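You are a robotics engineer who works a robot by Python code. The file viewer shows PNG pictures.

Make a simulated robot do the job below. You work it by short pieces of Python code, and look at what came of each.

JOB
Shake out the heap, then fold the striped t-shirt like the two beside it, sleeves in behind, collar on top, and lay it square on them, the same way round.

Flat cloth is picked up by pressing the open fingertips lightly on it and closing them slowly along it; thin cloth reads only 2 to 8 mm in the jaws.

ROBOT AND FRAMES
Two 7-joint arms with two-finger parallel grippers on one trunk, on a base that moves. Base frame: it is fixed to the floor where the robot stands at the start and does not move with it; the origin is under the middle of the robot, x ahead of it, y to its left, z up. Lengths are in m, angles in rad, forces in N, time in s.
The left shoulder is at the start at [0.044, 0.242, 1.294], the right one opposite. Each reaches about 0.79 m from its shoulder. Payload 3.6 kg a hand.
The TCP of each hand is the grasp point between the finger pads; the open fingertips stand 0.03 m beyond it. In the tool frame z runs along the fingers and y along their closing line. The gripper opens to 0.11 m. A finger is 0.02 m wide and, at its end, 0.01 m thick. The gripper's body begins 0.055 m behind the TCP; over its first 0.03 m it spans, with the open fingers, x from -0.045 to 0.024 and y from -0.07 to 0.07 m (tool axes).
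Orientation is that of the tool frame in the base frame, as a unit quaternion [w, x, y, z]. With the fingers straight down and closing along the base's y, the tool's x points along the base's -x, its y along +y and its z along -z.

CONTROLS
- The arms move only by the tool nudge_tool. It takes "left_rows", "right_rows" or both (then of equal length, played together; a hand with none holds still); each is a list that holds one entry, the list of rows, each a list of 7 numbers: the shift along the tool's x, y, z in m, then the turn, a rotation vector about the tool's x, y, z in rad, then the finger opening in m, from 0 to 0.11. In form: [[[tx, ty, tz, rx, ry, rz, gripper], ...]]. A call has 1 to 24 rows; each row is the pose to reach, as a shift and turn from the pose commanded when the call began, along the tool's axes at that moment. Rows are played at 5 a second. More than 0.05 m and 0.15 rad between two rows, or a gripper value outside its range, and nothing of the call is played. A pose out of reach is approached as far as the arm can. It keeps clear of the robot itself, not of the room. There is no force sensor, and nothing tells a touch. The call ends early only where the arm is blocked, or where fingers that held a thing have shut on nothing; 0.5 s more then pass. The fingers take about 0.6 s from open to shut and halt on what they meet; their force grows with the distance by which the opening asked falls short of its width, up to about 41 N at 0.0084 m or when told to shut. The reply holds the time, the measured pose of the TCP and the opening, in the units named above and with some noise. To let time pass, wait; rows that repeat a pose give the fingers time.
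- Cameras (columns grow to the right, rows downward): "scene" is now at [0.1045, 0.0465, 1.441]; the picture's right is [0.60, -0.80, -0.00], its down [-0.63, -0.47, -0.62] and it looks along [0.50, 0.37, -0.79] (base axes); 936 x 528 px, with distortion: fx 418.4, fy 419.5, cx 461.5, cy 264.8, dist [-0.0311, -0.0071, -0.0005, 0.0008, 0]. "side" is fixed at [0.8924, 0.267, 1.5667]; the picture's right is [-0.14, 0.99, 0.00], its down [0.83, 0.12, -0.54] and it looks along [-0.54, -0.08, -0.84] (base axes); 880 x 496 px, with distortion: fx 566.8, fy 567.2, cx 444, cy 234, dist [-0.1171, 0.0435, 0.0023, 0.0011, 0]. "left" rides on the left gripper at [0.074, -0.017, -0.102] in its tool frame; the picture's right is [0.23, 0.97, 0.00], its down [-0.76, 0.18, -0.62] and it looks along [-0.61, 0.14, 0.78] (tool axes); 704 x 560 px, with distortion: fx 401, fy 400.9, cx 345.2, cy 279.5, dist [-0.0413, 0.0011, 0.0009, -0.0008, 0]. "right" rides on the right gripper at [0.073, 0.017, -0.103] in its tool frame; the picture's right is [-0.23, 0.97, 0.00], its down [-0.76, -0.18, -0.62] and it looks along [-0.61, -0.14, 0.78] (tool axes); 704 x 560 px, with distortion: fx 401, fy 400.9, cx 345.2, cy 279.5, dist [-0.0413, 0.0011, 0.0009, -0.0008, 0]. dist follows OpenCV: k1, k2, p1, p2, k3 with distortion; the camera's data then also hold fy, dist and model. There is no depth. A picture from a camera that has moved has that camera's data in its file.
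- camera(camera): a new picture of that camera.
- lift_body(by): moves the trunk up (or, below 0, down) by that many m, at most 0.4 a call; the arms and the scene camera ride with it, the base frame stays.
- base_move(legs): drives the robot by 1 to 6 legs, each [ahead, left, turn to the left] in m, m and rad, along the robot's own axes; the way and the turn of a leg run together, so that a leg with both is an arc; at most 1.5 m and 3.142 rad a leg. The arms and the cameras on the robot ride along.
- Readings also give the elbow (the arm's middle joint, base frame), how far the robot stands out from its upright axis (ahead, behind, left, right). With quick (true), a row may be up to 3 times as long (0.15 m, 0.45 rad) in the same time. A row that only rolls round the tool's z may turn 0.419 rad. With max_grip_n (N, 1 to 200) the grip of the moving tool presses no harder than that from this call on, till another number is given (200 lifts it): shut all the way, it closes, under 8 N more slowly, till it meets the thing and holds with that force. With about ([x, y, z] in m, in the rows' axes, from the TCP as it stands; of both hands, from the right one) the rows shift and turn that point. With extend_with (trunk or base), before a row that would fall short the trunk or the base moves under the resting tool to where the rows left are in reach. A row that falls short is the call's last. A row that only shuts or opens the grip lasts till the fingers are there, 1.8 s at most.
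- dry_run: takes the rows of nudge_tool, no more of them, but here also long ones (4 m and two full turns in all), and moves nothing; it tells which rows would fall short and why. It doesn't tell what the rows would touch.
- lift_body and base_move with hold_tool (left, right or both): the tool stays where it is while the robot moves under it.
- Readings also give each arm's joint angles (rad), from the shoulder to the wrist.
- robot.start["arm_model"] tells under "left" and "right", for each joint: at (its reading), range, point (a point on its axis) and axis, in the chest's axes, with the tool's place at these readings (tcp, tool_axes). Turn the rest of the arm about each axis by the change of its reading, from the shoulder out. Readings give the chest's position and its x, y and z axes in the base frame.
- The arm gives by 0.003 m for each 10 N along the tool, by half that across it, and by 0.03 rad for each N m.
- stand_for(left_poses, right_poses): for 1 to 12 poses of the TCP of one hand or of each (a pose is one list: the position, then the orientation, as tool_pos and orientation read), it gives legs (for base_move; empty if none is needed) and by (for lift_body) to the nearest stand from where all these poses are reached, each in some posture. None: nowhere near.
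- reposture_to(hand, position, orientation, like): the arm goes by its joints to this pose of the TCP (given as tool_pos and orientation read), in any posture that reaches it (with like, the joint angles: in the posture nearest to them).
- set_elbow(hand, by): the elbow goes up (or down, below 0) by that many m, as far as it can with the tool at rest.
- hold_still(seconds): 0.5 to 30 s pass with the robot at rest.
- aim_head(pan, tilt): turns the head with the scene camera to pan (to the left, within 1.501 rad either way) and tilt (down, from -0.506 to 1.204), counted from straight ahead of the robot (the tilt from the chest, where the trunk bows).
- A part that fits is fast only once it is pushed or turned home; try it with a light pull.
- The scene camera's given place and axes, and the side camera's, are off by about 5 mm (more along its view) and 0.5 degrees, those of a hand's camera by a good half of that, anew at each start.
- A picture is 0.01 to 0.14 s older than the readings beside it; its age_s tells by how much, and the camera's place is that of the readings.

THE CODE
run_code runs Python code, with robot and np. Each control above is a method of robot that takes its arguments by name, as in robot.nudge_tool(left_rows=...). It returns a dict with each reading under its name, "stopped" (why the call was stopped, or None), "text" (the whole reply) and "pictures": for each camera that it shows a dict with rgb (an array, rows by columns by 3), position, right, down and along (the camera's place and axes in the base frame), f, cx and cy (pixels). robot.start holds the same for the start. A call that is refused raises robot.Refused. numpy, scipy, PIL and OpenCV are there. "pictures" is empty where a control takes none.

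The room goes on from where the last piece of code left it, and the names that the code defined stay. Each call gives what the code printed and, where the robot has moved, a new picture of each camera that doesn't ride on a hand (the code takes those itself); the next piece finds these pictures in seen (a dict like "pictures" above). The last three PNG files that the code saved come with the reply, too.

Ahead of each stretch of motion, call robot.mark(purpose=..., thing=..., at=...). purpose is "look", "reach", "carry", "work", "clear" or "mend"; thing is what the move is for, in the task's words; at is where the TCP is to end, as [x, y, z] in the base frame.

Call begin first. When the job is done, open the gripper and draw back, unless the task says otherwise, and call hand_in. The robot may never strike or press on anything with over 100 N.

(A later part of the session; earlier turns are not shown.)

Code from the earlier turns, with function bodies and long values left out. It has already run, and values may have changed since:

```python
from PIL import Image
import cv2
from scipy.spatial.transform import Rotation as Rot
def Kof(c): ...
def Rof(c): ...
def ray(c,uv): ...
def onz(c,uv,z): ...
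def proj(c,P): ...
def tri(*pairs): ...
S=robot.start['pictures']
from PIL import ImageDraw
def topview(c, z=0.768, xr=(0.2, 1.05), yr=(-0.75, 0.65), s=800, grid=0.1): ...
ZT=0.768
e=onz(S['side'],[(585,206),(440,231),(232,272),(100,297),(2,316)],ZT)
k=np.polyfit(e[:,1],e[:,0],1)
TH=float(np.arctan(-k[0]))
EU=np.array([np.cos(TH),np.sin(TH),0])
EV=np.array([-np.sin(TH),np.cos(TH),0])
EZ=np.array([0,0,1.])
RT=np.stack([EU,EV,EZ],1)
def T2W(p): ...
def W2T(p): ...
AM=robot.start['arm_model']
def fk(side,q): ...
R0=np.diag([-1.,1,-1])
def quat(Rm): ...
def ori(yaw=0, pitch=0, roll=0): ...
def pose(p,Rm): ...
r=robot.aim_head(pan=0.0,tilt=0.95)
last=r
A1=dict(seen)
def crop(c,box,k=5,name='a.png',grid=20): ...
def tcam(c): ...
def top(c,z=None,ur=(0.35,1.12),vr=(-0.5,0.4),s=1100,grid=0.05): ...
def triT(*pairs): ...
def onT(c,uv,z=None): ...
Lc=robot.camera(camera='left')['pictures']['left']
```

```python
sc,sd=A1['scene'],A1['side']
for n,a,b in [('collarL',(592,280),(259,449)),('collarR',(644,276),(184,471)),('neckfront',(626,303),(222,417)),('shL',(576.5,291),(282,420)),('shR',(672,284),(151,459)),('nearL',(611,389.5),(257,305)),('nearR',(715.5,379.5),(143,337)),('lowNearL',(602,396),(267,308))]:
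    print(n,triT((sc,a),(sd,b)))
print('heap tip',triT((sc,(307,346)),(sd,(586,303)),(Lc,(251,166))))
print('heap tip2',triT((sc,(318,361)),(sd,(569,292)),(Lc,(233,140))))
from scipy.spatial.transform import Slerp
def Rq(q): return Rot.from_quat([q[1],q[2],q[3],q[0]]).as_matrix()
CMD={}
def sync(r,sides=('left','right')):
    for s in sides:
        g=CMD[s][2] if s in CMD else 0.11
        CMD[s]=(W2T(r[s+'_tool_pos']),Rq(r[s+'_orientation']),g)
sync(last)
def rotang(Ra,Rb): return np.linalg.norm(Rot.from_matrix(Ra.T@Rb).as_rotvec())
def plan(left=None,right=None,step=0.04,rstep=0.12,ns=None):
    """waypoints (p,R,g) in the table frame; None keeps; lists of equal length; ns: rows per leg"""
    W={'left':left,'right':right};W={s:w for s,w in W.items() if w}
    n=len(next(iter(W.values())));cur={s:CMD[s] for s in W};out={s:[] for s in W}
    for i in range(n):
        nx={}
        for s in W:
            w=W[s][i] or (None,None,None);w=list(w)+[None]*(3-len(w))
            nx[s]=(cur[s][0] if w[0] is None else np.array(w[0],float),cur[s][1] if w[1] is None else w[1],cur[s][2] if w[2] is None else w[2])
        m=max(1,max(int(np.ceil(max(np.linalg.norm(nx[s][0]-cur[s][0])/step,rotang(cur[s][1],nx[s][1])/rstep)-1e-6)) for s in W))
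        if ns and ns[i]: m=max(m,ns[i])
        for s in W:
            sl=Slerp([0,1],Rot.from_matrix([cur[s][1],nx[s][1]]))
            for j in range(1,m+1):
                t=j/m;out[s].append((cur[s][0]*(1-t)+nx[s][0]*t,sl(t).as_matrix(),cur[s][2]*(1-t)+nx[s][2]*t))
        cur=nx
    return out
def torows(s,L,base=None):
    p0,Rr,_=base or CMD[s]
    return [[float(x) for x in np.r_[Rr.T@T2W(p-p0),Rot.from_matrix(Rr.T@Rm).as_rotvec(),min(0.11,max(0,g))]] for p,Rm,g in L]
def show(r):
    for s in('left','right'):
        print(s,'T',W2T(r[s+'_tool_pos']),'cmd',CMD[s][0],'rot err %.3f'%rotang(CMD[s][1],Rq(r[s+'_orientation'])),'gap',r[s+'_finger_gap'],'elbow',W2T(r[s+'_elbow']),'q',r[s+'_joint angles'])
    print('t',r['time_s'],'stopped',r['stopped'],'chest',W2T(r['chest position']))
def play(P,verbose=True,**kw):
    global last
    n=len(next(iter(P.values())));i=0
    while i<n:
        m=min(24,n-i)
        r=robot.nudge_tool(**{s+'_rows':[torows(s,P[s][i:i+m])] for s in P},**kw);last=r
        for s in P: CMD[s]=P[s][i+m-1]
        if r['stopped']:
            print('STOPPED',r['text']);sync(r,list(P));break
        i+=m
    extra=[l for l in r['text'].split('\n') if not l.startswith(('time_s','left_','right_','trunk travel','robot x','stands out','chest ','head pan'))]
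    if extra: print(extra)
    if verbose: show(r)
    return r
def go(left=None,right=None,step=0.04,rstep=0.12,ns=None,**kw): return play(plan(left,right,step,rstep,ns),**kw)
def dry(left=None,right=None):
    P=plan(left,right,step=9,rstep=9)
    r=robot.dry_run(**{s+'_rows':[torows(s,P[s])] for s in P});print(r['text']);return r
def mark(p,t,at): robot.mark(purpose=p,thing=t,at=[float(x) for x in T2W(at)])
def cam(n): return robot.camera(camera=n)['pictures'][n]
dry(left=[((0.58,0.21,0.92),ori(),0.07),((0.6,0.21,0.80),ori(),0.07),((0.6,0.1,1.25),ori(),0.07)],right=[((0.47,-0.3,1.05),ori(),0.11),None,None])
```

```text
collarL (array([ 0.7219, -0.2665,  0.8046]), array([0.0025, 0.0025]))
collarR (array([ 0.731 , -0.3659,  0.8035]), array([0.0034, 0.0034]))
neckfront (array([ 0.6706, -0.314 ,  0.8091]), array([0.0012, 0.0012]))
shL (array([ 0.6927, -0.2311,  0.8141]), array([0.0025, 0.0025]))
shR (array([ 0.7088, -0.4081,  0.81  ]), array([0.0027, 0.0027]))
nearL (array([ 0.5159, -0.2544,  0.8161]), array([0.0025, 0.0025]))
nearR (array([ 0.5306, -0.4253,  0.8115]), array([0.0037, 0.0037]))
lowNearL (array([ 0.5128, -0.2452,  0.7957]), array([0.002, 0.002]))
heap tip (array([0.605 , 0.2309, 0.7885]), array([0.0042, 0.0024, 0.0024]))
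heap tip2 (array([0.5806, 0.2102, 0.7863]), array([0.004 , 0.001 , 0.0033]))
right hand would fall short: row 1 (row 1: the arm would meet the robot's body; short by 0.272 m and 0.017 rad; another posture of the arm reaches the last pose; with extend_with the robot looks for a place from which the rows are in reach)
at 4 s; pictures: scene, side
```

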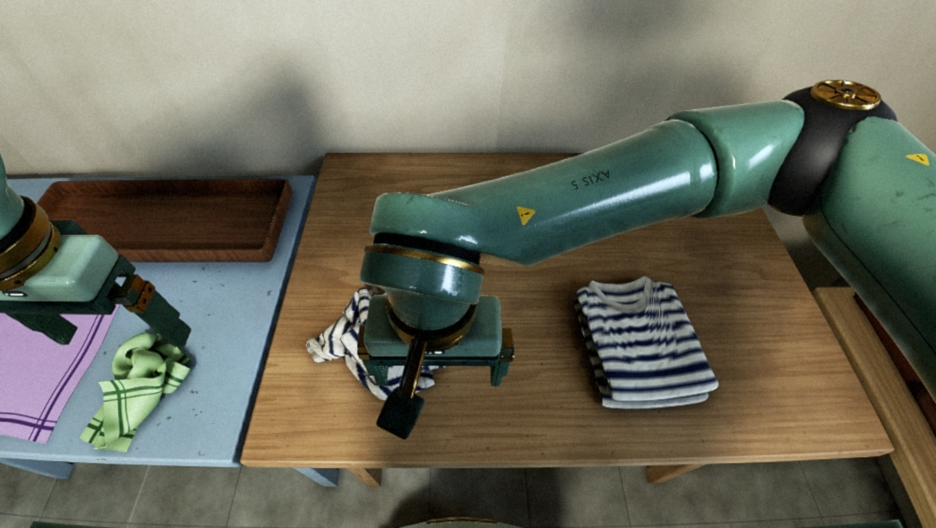

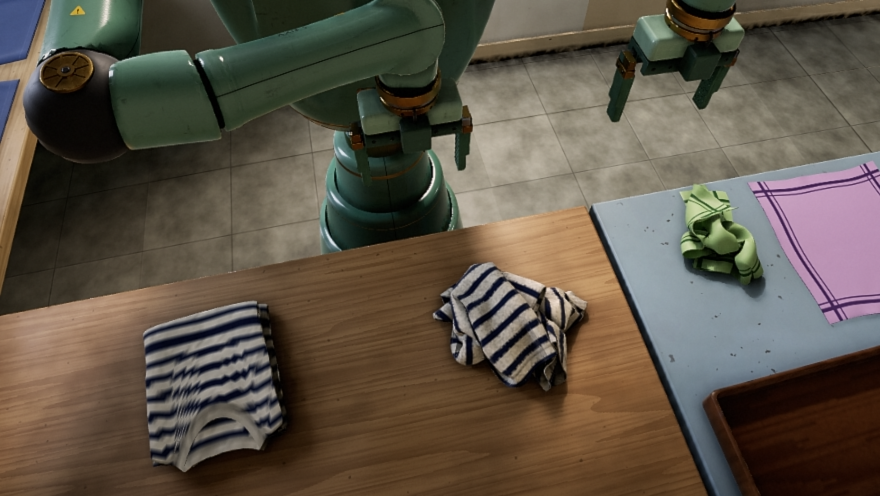

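```python
print(CMD['right'][0],CMD['left'][0])
for tgt in [(0.55,-0.3,1.05),(0.6,-0.3,1.05),(0.55,-0.2,1.1),(0.6,-0.2,1.0)]:
    print(tgt);dry(right=[(tgt,ori(),0.11)])
dry(right=[((0.55,-0.05,1.03),ori(),0.11),((0.55,-0.3,1.05),ori(),0.11),((0.47,-0.3,1.05),ori(),0.11)])
for z in (0.8,0.9,1.0,1.1,1.2,1.3):
    print(z);dry(right=[((0.55,-0.1,z),ori(),0.11),((0.5,-0.1,z),ori(),0.11),((0.45,-0.1,z),ori(),0.11),((0.4,-0.1,z),ori(),0.11)])
```

```text
[ 0.4751 -0.0051  1.0324] [0.4909 0.3083 1.0963]
(0.55, -0.3, 1.05)
every row is in reach
(0.6, -0.3, 1.05)
every row is in reach
(0.55, -0.2, 1.1)
every row is in reach
(0.6, -0.2, 1.0)
every row is in reach
every row is in reach
0.8
every row is in reach
0.9
every row is in reach
1.0
right hand would fall short: row 3, 4 (row 3: the arm would meet the robot's body; short by 0.009 m and 0.0 rad; the last pose is in reach with the trunk moved by 0.1 m; with extend_with the robot looks for a place from which the rows are in reach)
1.1
right hand would fall short: row 3, 4 (row 3: the arm would meet the robot's body; short by 0.014 m and 0.0 rad; the last pose is in reach with the trunk moved by 0.2 m; with extend_with the robot looks for a place from which the rows are in reach)
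1.2
right hand would fall short: row 4 (row 4: the arm would meet the robot's body; short by 0.016 m and 0.0 rad; the last pose is in reach with the trunk moved by -0.05 m; with extend_with the robot looks for a place from which the rows are in reach)
1.3
every row is in reach
at 4 s; pictures: scene, side
```

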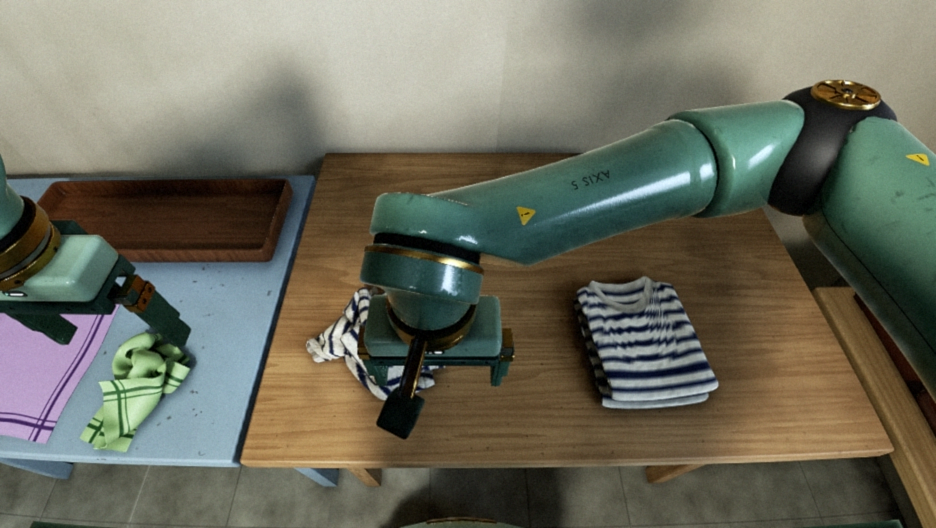

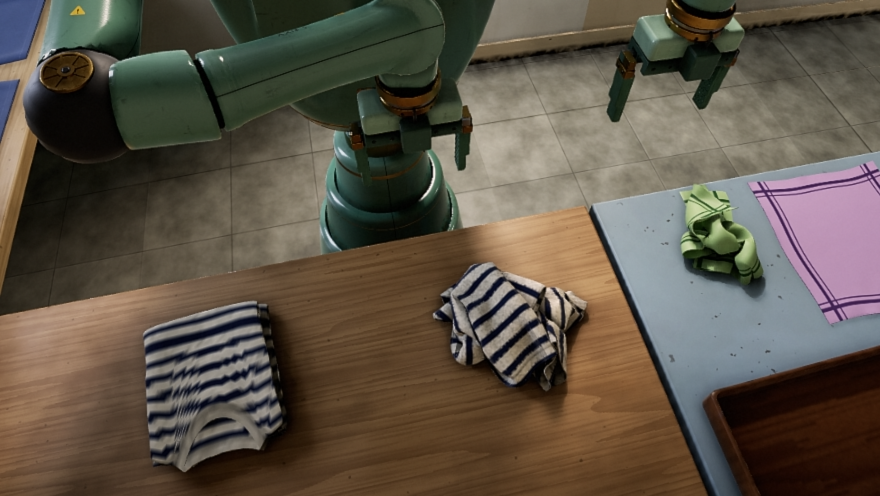

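```python
mark("reach","the heap, at the t-shirt's collar",(0.59,0.21,0.88))
go(left=[((0.56,0.24,0.98),ori(),0.09),((0.59,0.21,0.88),ori(),0.08)],right=[((0.55,-0.12,1.05),ori(),0.11),((0.55,-0.30,1.07),ori(),0.11)])
L1=cam('left');Image.fromarray(L1['rgb']).resize((1408,1120),Image.LANCZOS).save('a.png')
```

```text
["left joints allow a turn about the tool's z of: [4.363, -1.571]", "right joints allow a turn about the tool's z of: [6.109, -0.524]"]
left T [0.5903 0.2089 0.8801] cmd [0.59 0.21 0.88] rot err 0.003 gap 0.0789 elbow [0.3723 0.3982 1.0781] q [0.555, 0.689, -0.845, 1.794, 1.459, -1.977, 1.435]
right T [ 0.5495 -0.3     1.0699] cmd [ 0.55 -0.3   1.07] rot err 0.004 gap 0.1102 elbow [ 0.3872 -0.5368  1.303 ] q [1.745, 1.129, -1.813, 2.215, -2.149, 1.71, -2.587]
t 6.7 stopped None chest [ 0.213  -0.0243  1.2946]
at 7 s; pictures: scene, side, a.png
```

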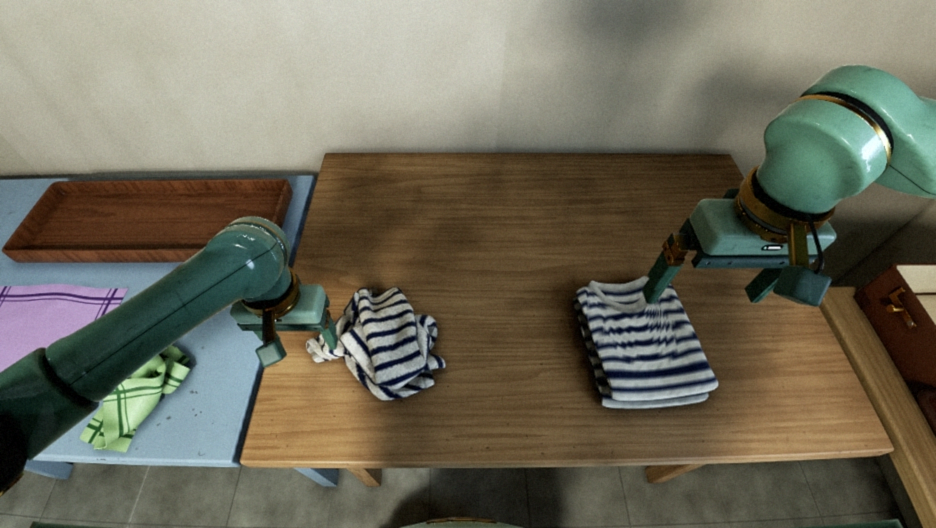

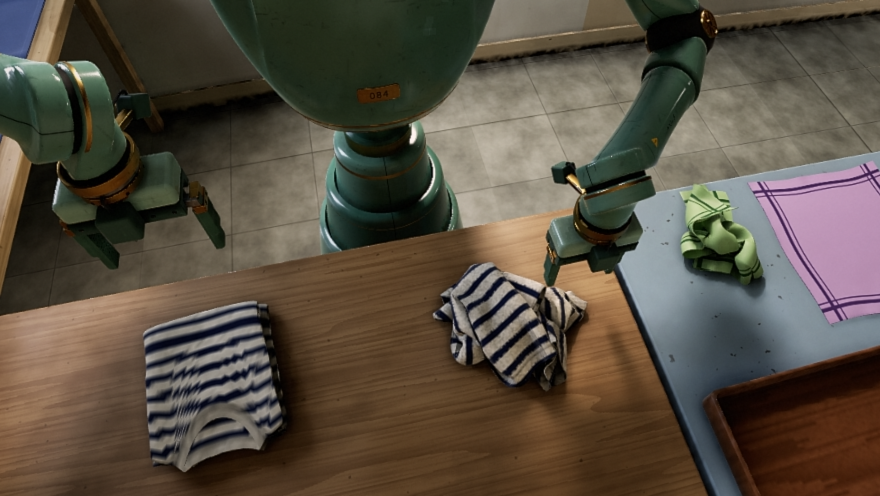

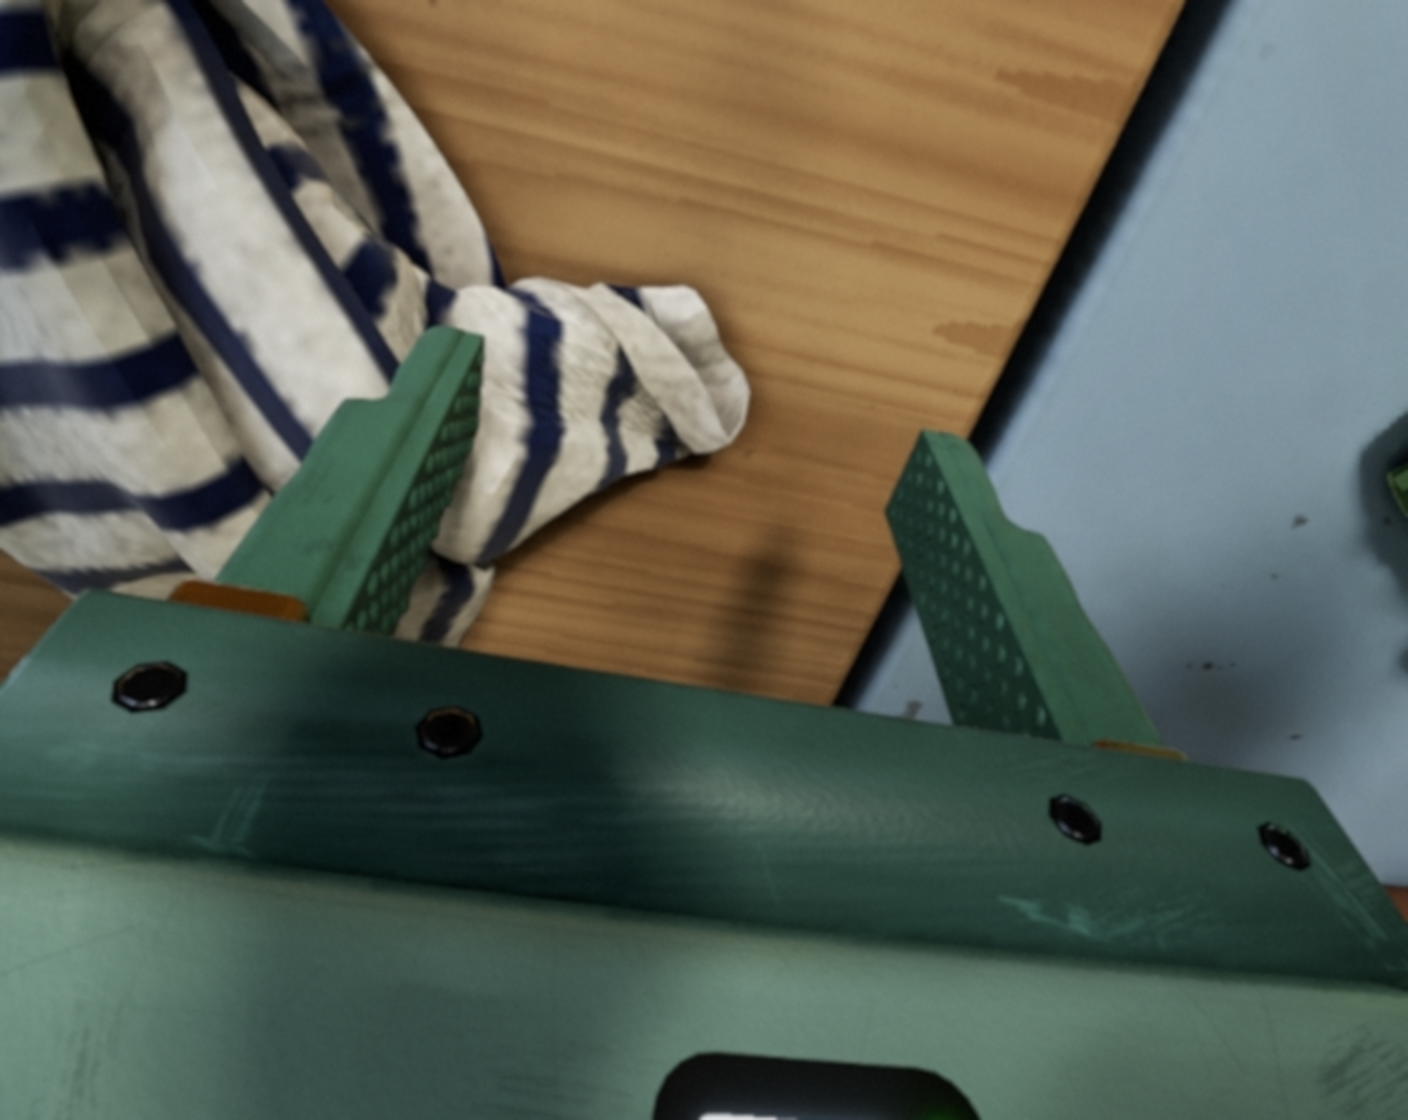

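```python
A2=dict(seen)
def sweep(c1,c2,ur,vr,zs,s=1500):
    out=[]
    for z in zs:
        a=np.array(top(c1,z,ur,vr,s,0).convert('L'),np.float32);b=np.array(top(c2,z,ur,vr,s,0).convert('L'),np.float32)
        a=cv2.GaussianBlur(a,(0,0),1.5)-cv2.GaussianBlur(a,(0,0),10);b=cv2.GaussianBlur(b,(0,0),1.5)-cv2.GaussianBlur(b,(0,0),10)
        out.append(float((a*b).sum()/np.sqrt((a*a).sum()*(b*b).sum())))
    return np.array(out)
zs=np.arange(0.755,0.785,0.002)
for n,c in(('Lc',Lc),('L0',S['left']),('side',A2['side']),('side0',S['side']),('scene',A1['scene'])):
    o=sweep(L1,c,(0.53,0.66),(0.245,0.29),zs);print(n,zs[o.argmax()],np.round(o,2))
print(triT((L1,(366,219)),(Lc,(251,172)),(A2['side'],(587,304))))
print(triT((L1,(345,144)),(Lc,(233,140))))
I=Image.new('RGB',(1500,750))
for i,c in enumerate((L1,A1['side'])):
    I.paste(top(c,0.785,(0.5,0.75),(0.05,0.3),3000,0.02),(i*750,0))
I.save('a.png')
```

```text
Lc 0.763 [0.49 0.54 0.6  0.65 0.69 0.65 0.56 0.51 0.49 0.47 0.45 0.43 0.39 0.36
 0.33 0.3 ]
L0 0.771 [-0.22 -0.11  0.    0.13  0.27  0.37  0.41  0.46  0.49  0.48  0.42  0.32
  0.2   0.09 -0.01 -0.08]
side 0.769 [-0.1  -0.12 -0.11 -0.09 -0.04  0.04  0.1   0.13  0.12  0.09  0.05  0.01
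 -0.03 -0.04 -0.02  0.04]
side0 0.759 [ 0.15  0.19  0.2   0.15  0.09  0.07  0.07  0.04 -0.03 -0.1  -0.13 -0.14
 -0.16 -0.18 -0.1   0.15]
scene 0.755 [ 0.04  0.   -0.04 -0.07 -0.1  -0.13 -0.14 -0.15 -0.15 -0.14 -0.13 -0.12
 -0.11 -0.11 -0.12 -0.11]
(array([0.6129, 0.2282, 0.7968]), array([0.0039, 0.0038, 0.0021]))
(array([0.5839, 0.2086, 0.7867]), array([0.0004, 0.0004]))
at 7 s; pictures: a.png
```

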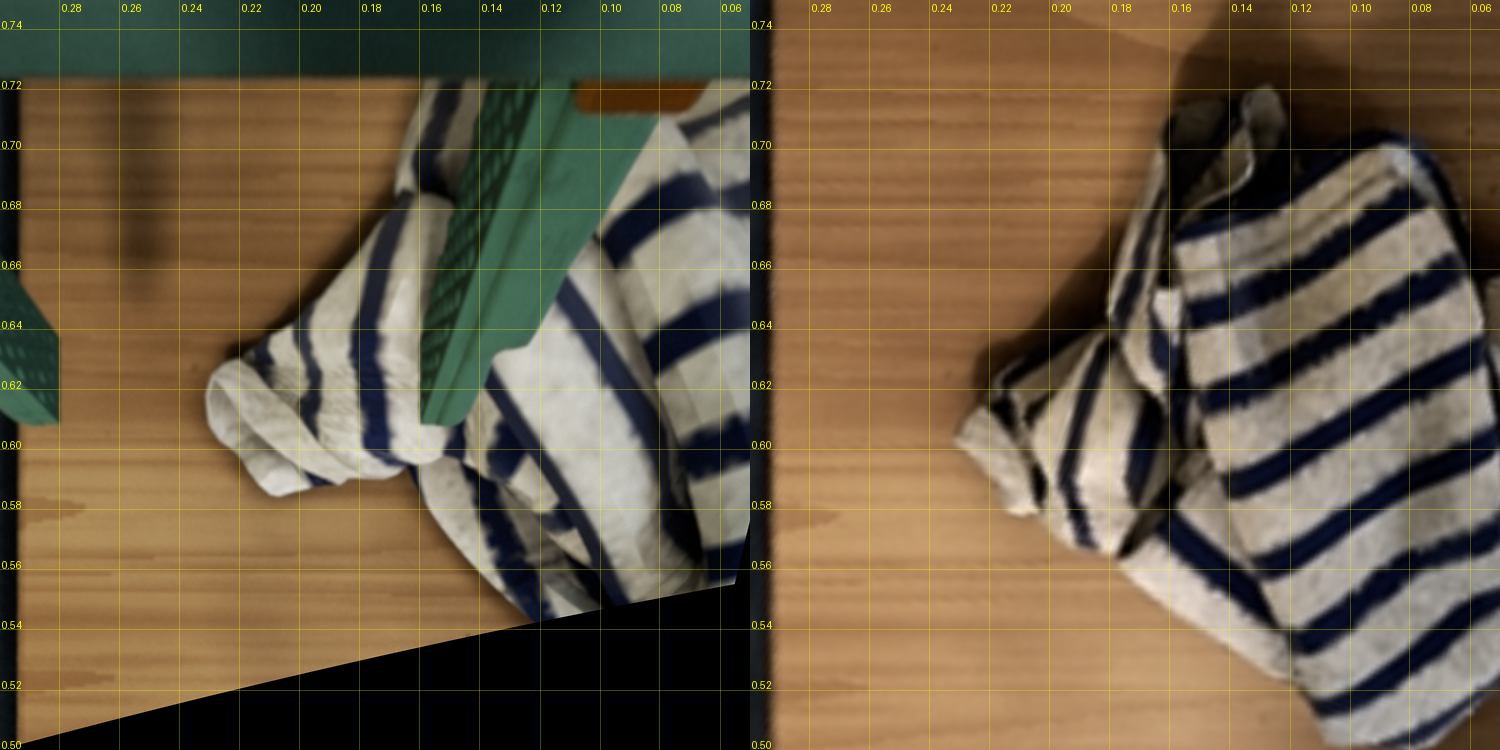

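```python
Rg=ori(-1.25)
mark("reach","the t-shirt's collar",(0.61,0.212,0.803))
go(left=[((0.61,0.214,0.85),Rg,0.075),((0.61,0.212,0.803),Rg,0.075)],ns=[0,3],rstep=0.14)
go(left=[(None,None,0.0),None],ns=[6,1])
L2=cam('left');Image.fromarray(L2['rgb']).save('a.png')
```

```text
["left joints allow a turn about the tool's z of: [2.967, -3.665]"]
left T [0.6117 0.2125 0.814 ] cmd [0.61  0.212 0.803] rot err 0.006 gap 0.0758 elbow [0.3792 0.375  1.0661] q [0.567, 0.604, -0.913, 1.511, 1.286, -1.705, -0.052]
right T [ 0.5482 -0.3     1.0702] cmd [ 0.55 -0.3   1.07] rot err 0.004 gap 0.1102 elbow [ 0.3883 -0.5362  1.3041] q [1.742, 1.129, -1.815, 2.213, -2.15, 1.707, -2.583]
t 9.6 stopped None chest [ 0.2109 -0.0245  1.2955]
["left joints allow a turn about the tool's z of: [2.967, -3.665]"]
left T [0.6094 0.2109 0.814 ] cmd [0.61  0.212 0.803] rot err 0.007 gap 0.0048 elbow [0.3793 0.375  1.0651] q [0.564, 0.606, -0.915, 1.518, 1.285, -1.707, -0.049]
right T [ 0.5476 -0.3011  1.0703] cmd [ 0.55 -0.3   1.07] rot err 0.006 gap 0.1102 elbow [ 0.3872 -0.5368  1.3041] q [1.744, 1.131, -1.815, 2.213, -2.15, 1.707, -2.587]
t 16.7 stopped None chest [ 0.2101 -0.0249  1.2953]
at 17 s; pictures: scene, side, a.png
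```

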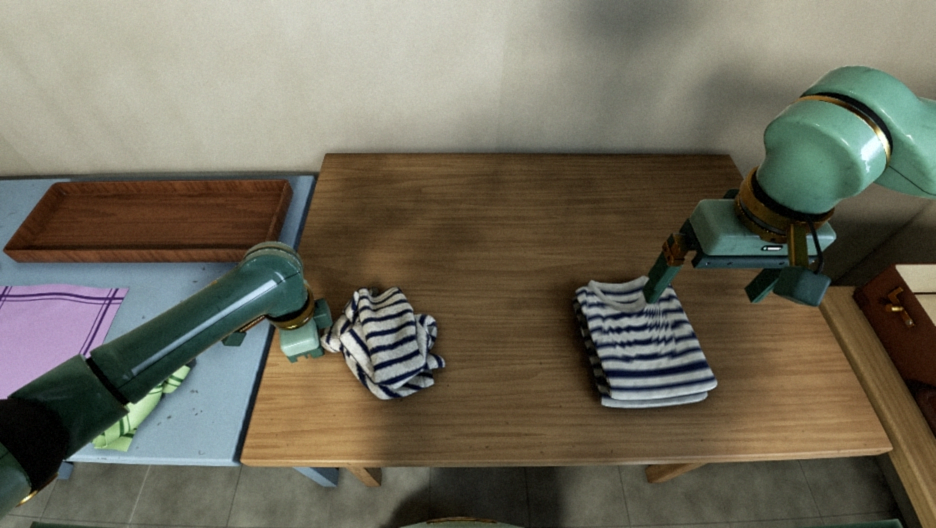

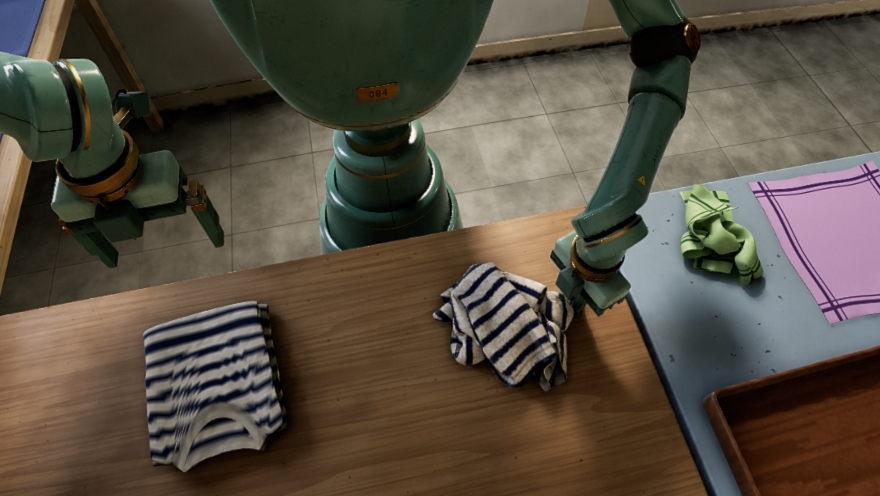

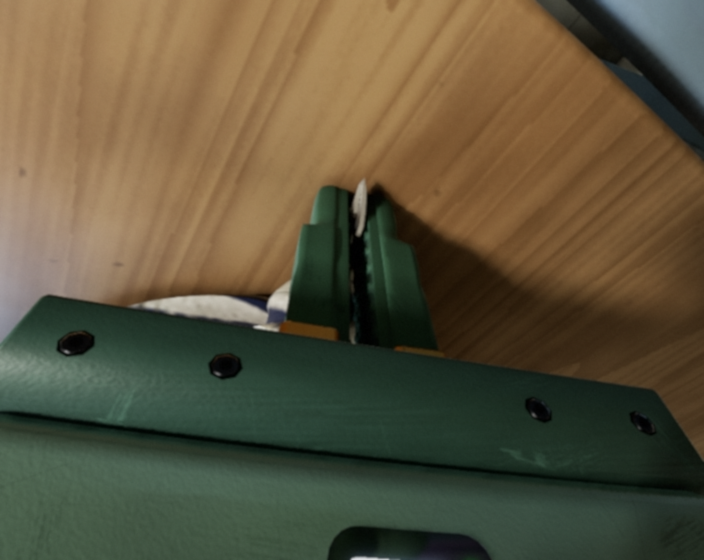

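```python
def toolray(c,r,s,uv):
    Rt=Rq(r[s+'_orientation']);o=Rt.T@(c['position']-np.array(r[s+'_tool_pos']));d=ray(c,uv)@Rt
    return o,d
o,d=toolray(L2,last,'left',[(330,187),(380,190)])
for x in (0.01,0.007): print(o+d*((x-o[0])/d[:,0])[:,None])
dry(left=[((0.61,0.17,0.95),Rg,0),((0.60,0.05,1.28),ori(-1.25),0)])
dry(left=[((0.61,0.17,0.95),Rg,0),((0.62,0.05,1.28),ori(-1.25,roll=-0.6),0)])
```

```text
[[ 0.01   -0.0077  0.0351]
 [ 0.01    0.0118  0.0418]]
[[ 0.007  -0.0073  0.0414]
 [ 0.007   0.0132  0.0484]]
every row is in reach
every row is in reach
at 17 s; pictures: scene, side
```

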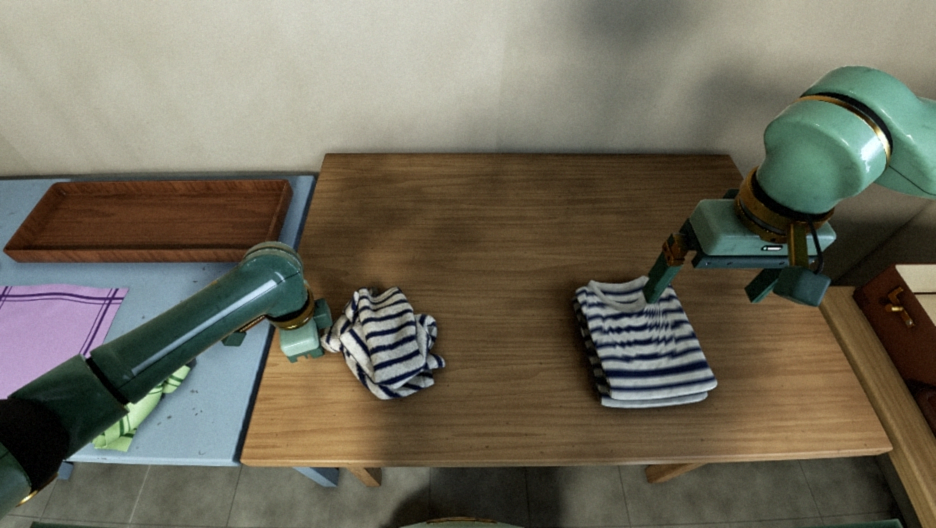

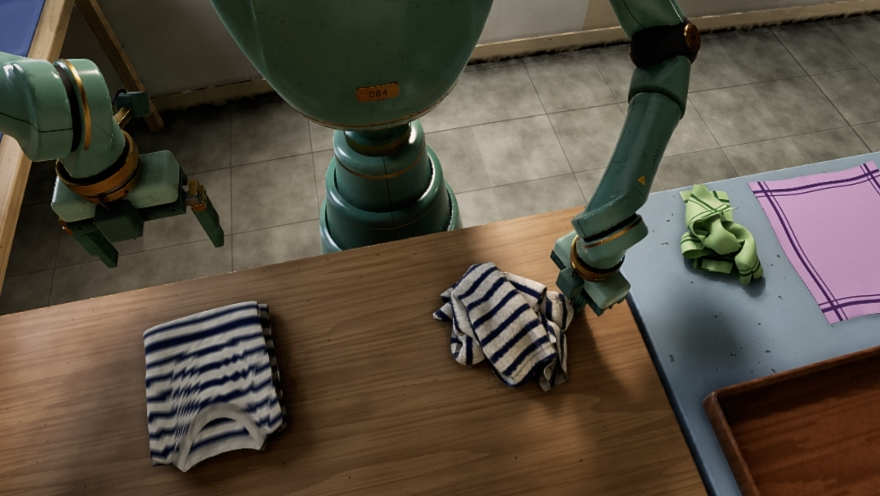

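```python
ZC={'left':0.814,'right':0.814}
mark("work","shake out the heap: lift it by the collar",(0.62,0.05,1.29))
go(left=[((0.61,0.205,0.86),Rg,0),((0.615,0.12,1.0),Rg,0),((0.62,0.05,1.29),Rg,0)],step=0.045)
```

```text
["left joints allow a turn about the tool's z of: [4.189, -2.618]"]
left T [0.62   0.0503 1.2911] cmd [0.62 0.05 1.29] rot err 0.002 gap 0.0051 elbow [0.5185 0.3052 1.391 ] q [1.96, 0.38, -1.382, 1.597, 2.775, -2.37, 0.934]
right T [ 0.55   -0.3001  1.0695] cmd [ 0.55 -0.3   1.07] rot err 0.004 gap 0.1102 elbow [ 0.3872 -0.5368  1.3018] q [1.752, 1.133, -1.812, 2.218, -2.147, 1.716, -2.59]
t 19.9 stopped None chest [ 0.214  -0.0234  1.2922]
at 20 s; pictures: scene, side
```

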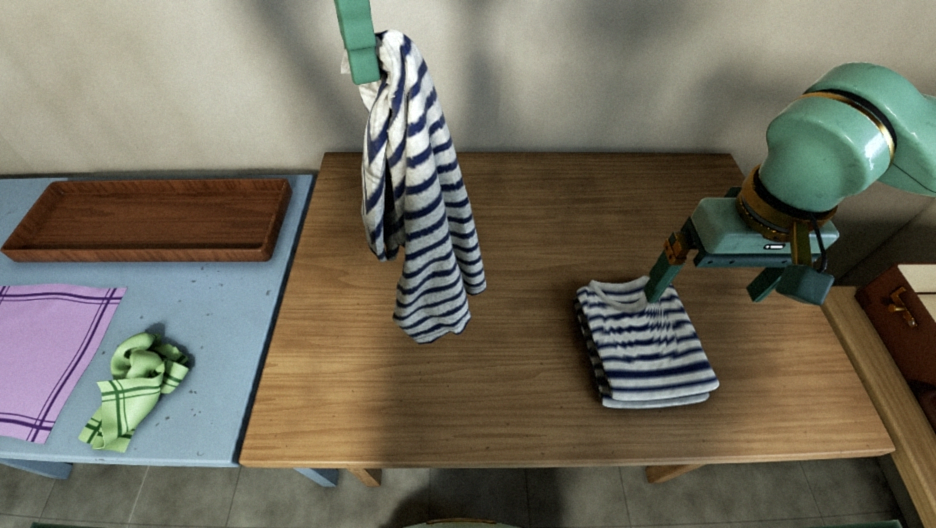

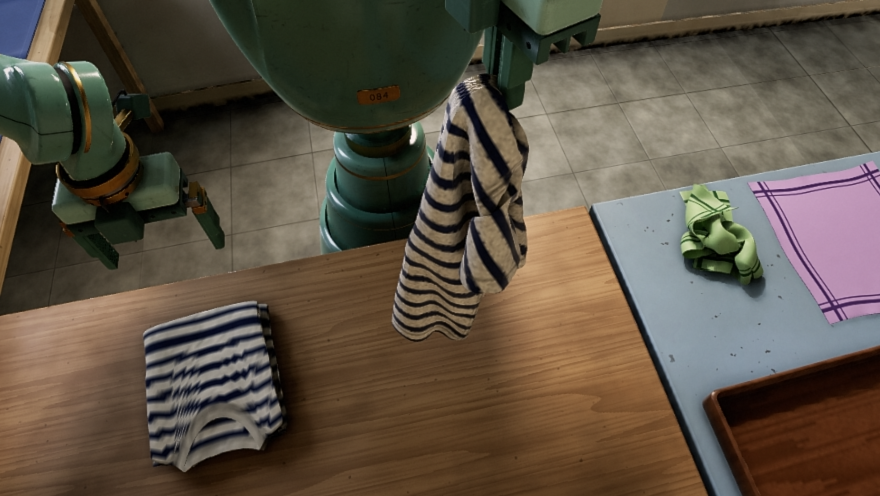

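```python
A3={'scene':cam('scene'),'side':cam('side'),'left':cam('left'),'right':cam('right')}
crop(A3['scene'],(310,0,530,360),3,'a.png');crop(A3['side'],(370,40,570,360),4,'b.png')
I=Image.new('RGB',(1408,560));I.paste(Image.fromarray(A3['left']['rgb']),(0,0));I.paste(Image.fromarray(A3['right']['rgb']),(704,0));I.save('c.png')
```

```text
at 22 s; pictures: a.png, b.png, c.png
```

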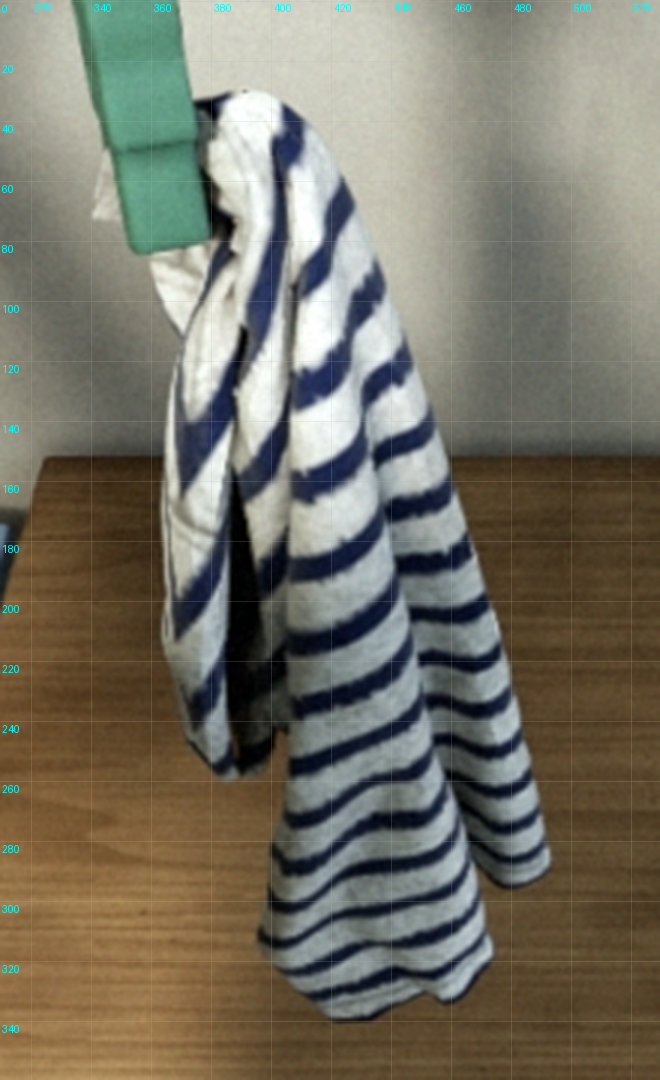

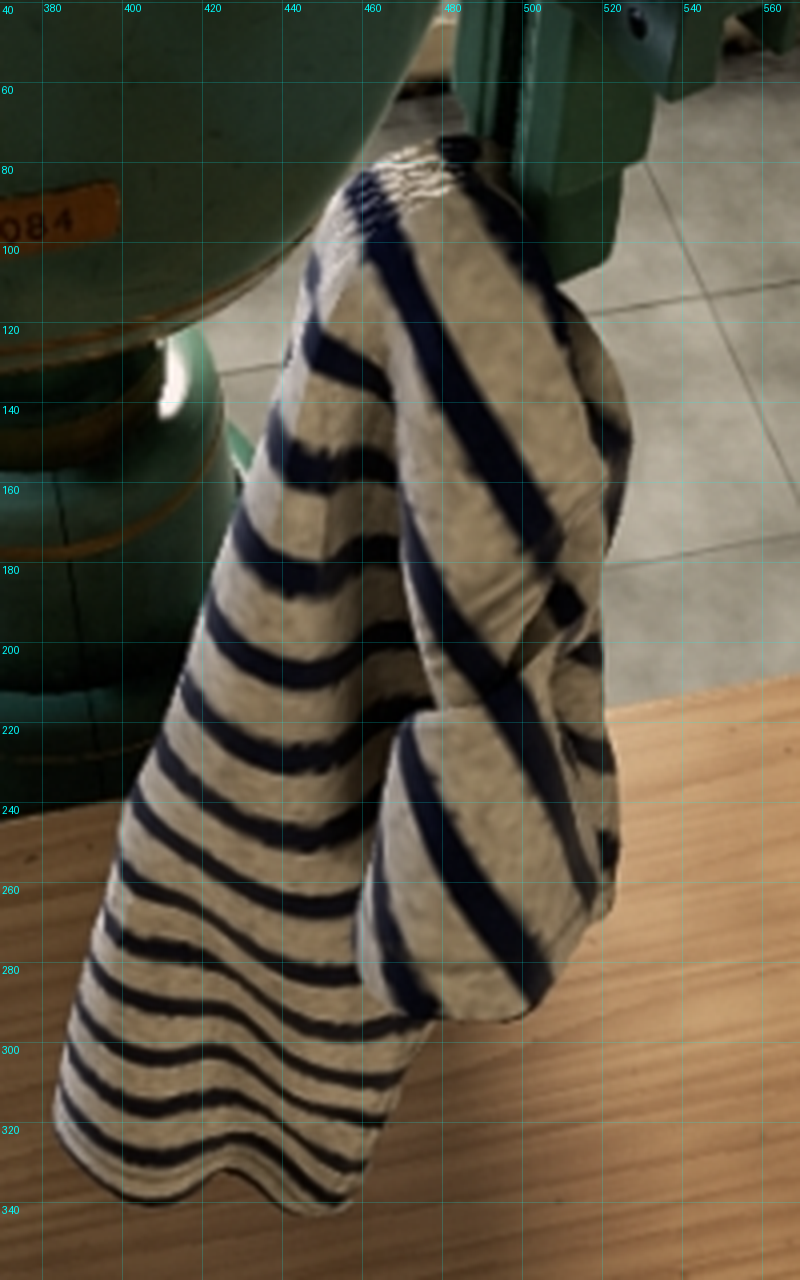

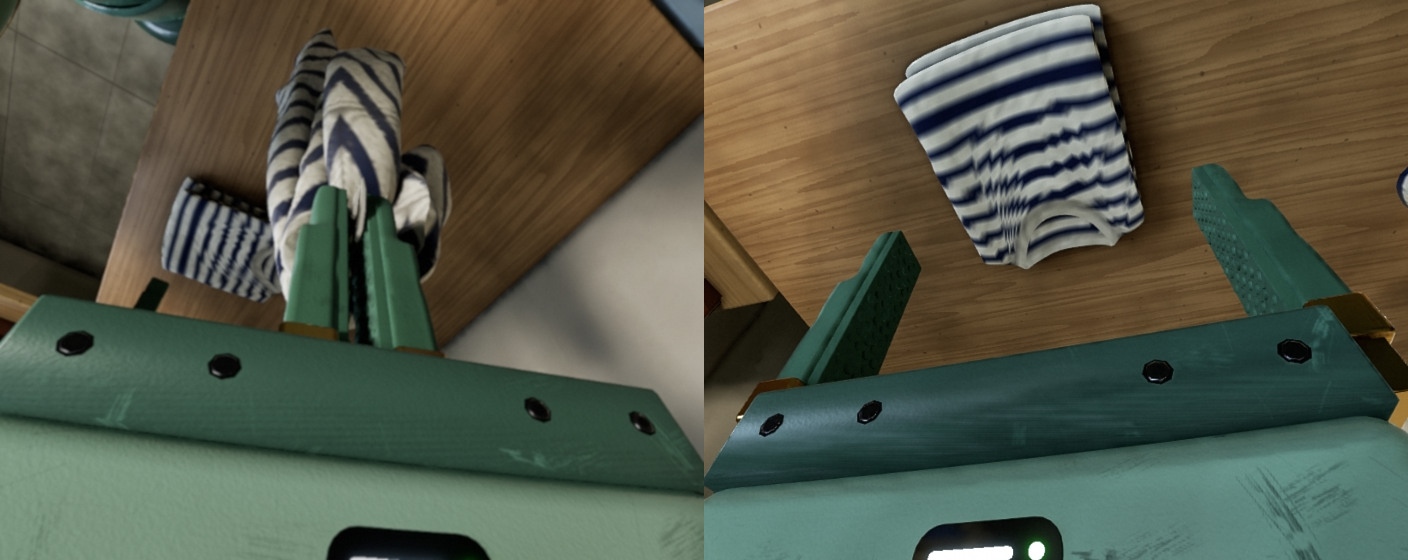

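```python
def epi(c1,uv,c2,box,k,I,zs=np.arange(0.9,1.32,0.02),col=(255,0,0,255)):
    P=np.array([onz(c1,uv,z)[0] for z in zs]);q=proj(c2,P);d=ImageDraw.Draw(I,'RGBA')
    pts=[((x-box[0]+.5)*k,(y-box[1]+.5)*k) for x,y in q]
    d.line(pts,fill=col)
    for (x,y),z in zip(pts,zs): d.ellipse([x-2,y-2,x+2,y+2],fill=col);d.text((x+4,y),'%.2f'%z,fill=col)
bx=(250,20,470,300);I=crop(A3['left'],bx,4,None)
epi(A3['side'],(517,268),A3['left'],bx,4,I);epi(A3['side'],(512,172),A3['left'],bx,4,I,col=(0,255,0,255));epi(A3['scene'],(366,167),A3['left'],bx,4,I,col=(255,255,0,255))
I.save('a.png')
print(triT((A3['scene'],(490,290)),(A3['side'],(384,320))))
print(triT((A3['scene'],(385,258)),(A3['left'],(400,55))))
```

```text
(array([ 0.628 , -0.0713,  0.9204]), array([0.0035, 0.0035]))
(array([0.6634, 0.0843, 0.951 ]), array([0.001, 0.001]))
at 22 s; pictures: a.png
```

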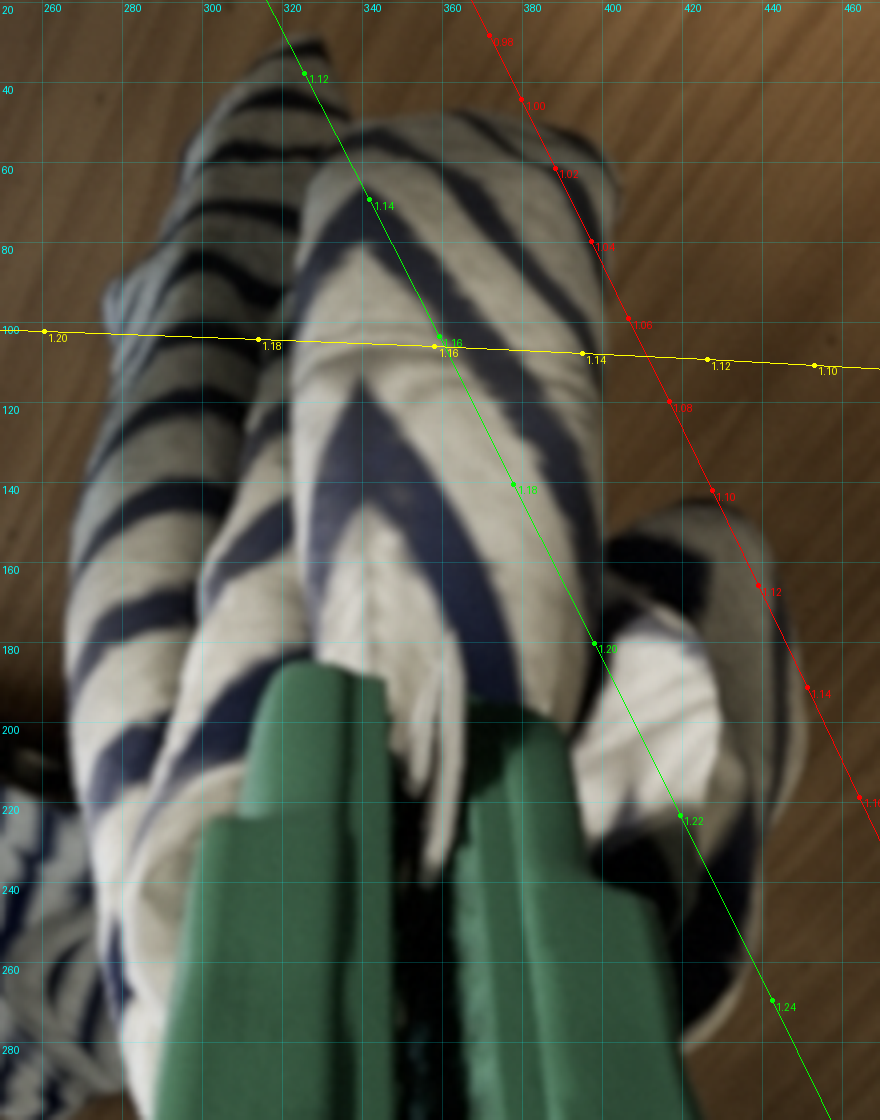

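```python
print(triT((A3['scene'],(366,167)),(A3['left'],(338,105))))
print(triT((A3['side'],(512,172)),(A3['left'],(410,205))))
LT=[((0.63,0.04,1.28),ori(-2.1,0.25),0),((0.66,0.03,1.27),ori(-2.9,0.5),0)]
for yaw in (-np.pi/2,):
    dry(left=LT+[None],right=[((0.6,-0.25,1.12),ori(yaw/2,0,0.5),0.08),((0.66,-0.16,1.17),ori(yaw,0,1.3),0.06),((0.66,-0.03,1.19),ori(yaw,0,1.3),0.06)])
dry(right=[((0.66,-0.16,1.17),ori(-np.pi/2,0,1.3),0.06),((0.66,-0.03,1.19),ori(-np.pi/2,0,1.3),0.06),((0.66,-0.1,1.25),ori(-np.pi/2,0,0.2),0.0),((0.8,-0.1,1.2),ori(-np.pi/2,0.5,0.2),0.0),((0.47,-0.1,0.83),ori(-np.pi/2,0.6,0.2),0.0)])
dry(right=[((0.6,-0.25,1.12),ori(0.7,0,0.6),0.06),((0.66,-0.16,1.17),ori(np.pi/2,0,1.3),0.06),((0.66,-0.03,1.19),ori(np.pi/2,0,1.3),0.06),((0.66,-0.1,1.25),ori(np.pi/2,0,0.2),0.0),((0.8,-0.1,1.2),ori(np.pi/2,0.5,0.2),0.0),((0.47,-0.1,0.83),ori(np.pi/2,0.6,0.2),0.0)])
```

```text
(array([0.608 , 0.0633, 1.1696]), array([0.0001, 0.0001]))
(array([0.6581, 0.0508, 1.2116]), array([0.0001, 0.0001]))
every row is in reach
right hand would fall short: row 5 (row 5: joint 3, 5 at its end (1 is at the shoulder); short by 0.2 m and 0.052 rad; another posture of the arm reaches the last pose; with extend_with the robot looks for a place from which the rows are in reach)
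right hand would fall short: row 1, 2, 3, 4, 5, 6 (row 1: joint 7 at its end (1 is at the shoulder); short by 0.039 m and 0.401 rad; another posture of the arm reaches the last pose; with extend_with the robot looks for a place from which the rows are in reach)
at 22 s; pictures: scene, side
```

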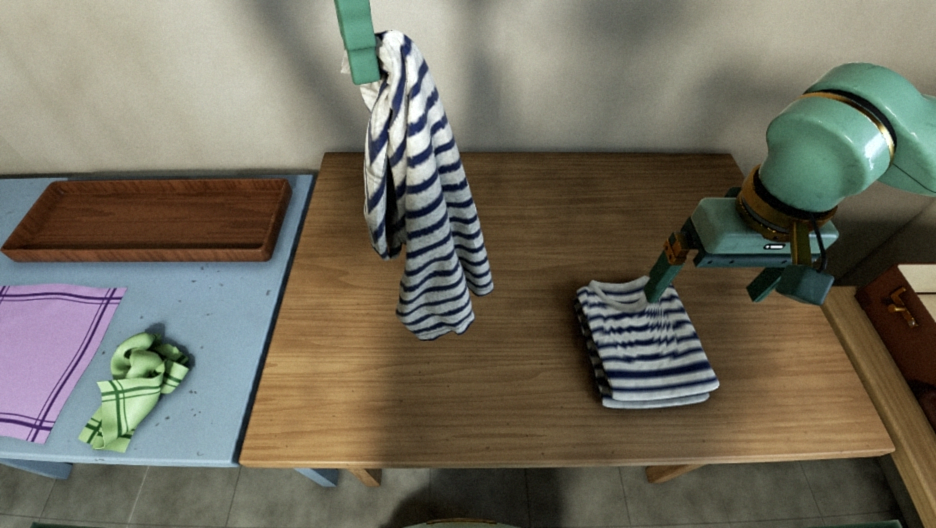

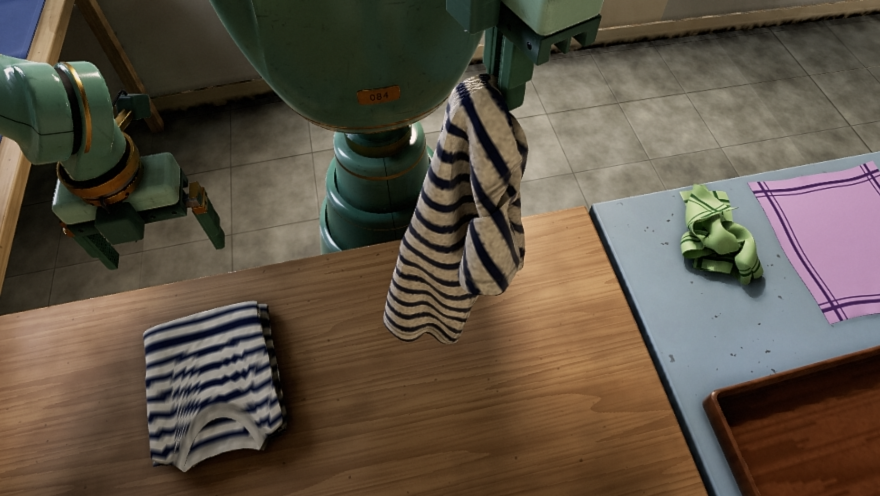

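```python
mark("reach","the t-shirt's shoulder on the right",(0.66,-0.15,1.17))
go(left=LT,right=[((0.6,-0.25,1.12),ori(-np.pi/4,0,0.6),0.08),((0.66,-0.15,1.17),ori(-np.pi/2,0,1.3),0.06)],rstep=0.13)
def snap():
    return {n:cam(n) for n in('scene','side','left','right')}
def pair(A,a='left',b='right',name='c.png'):
    I=Image.new('RGB',(1408,560));I.paste(Image.fromarray(A[a]['rgb']),(0,0));I.paste(Image.fromarray(A[b]['rgb']),(704,0));I.save(name)
A4=snap();pair(A4)
```

```text
["left joints allow a turn about the tool's z of: [2.618, -4.538]", "right joints allow a turn about the tool's z of: [5.411, -1.571]"]
left T [0.6601 0.0302 1.2705] cmd [0.66 0.03 1.27] rot err 0.004 gap 0.0048 elbow [0.5367 0.293  1.3218] q [1.696, 0.337, -1.161, 1.843, 2.175, -2.468, -0.571]
right T [ 0.6597 -0.1505  1.1706] cmd [ 0.66 -0.15  1.17] rot err 0.003 gap 0.0598 elbow [ 0.424  -0.5015  1.222 ] q [1.25, 0.937, -1.262, 1.7, -0.873, 1.044, -1.599]
t 25.9 stopped None chest [ 0.2133 -0.0238  1.2939]
at 27 s; pictures: scene, side, c.png
```

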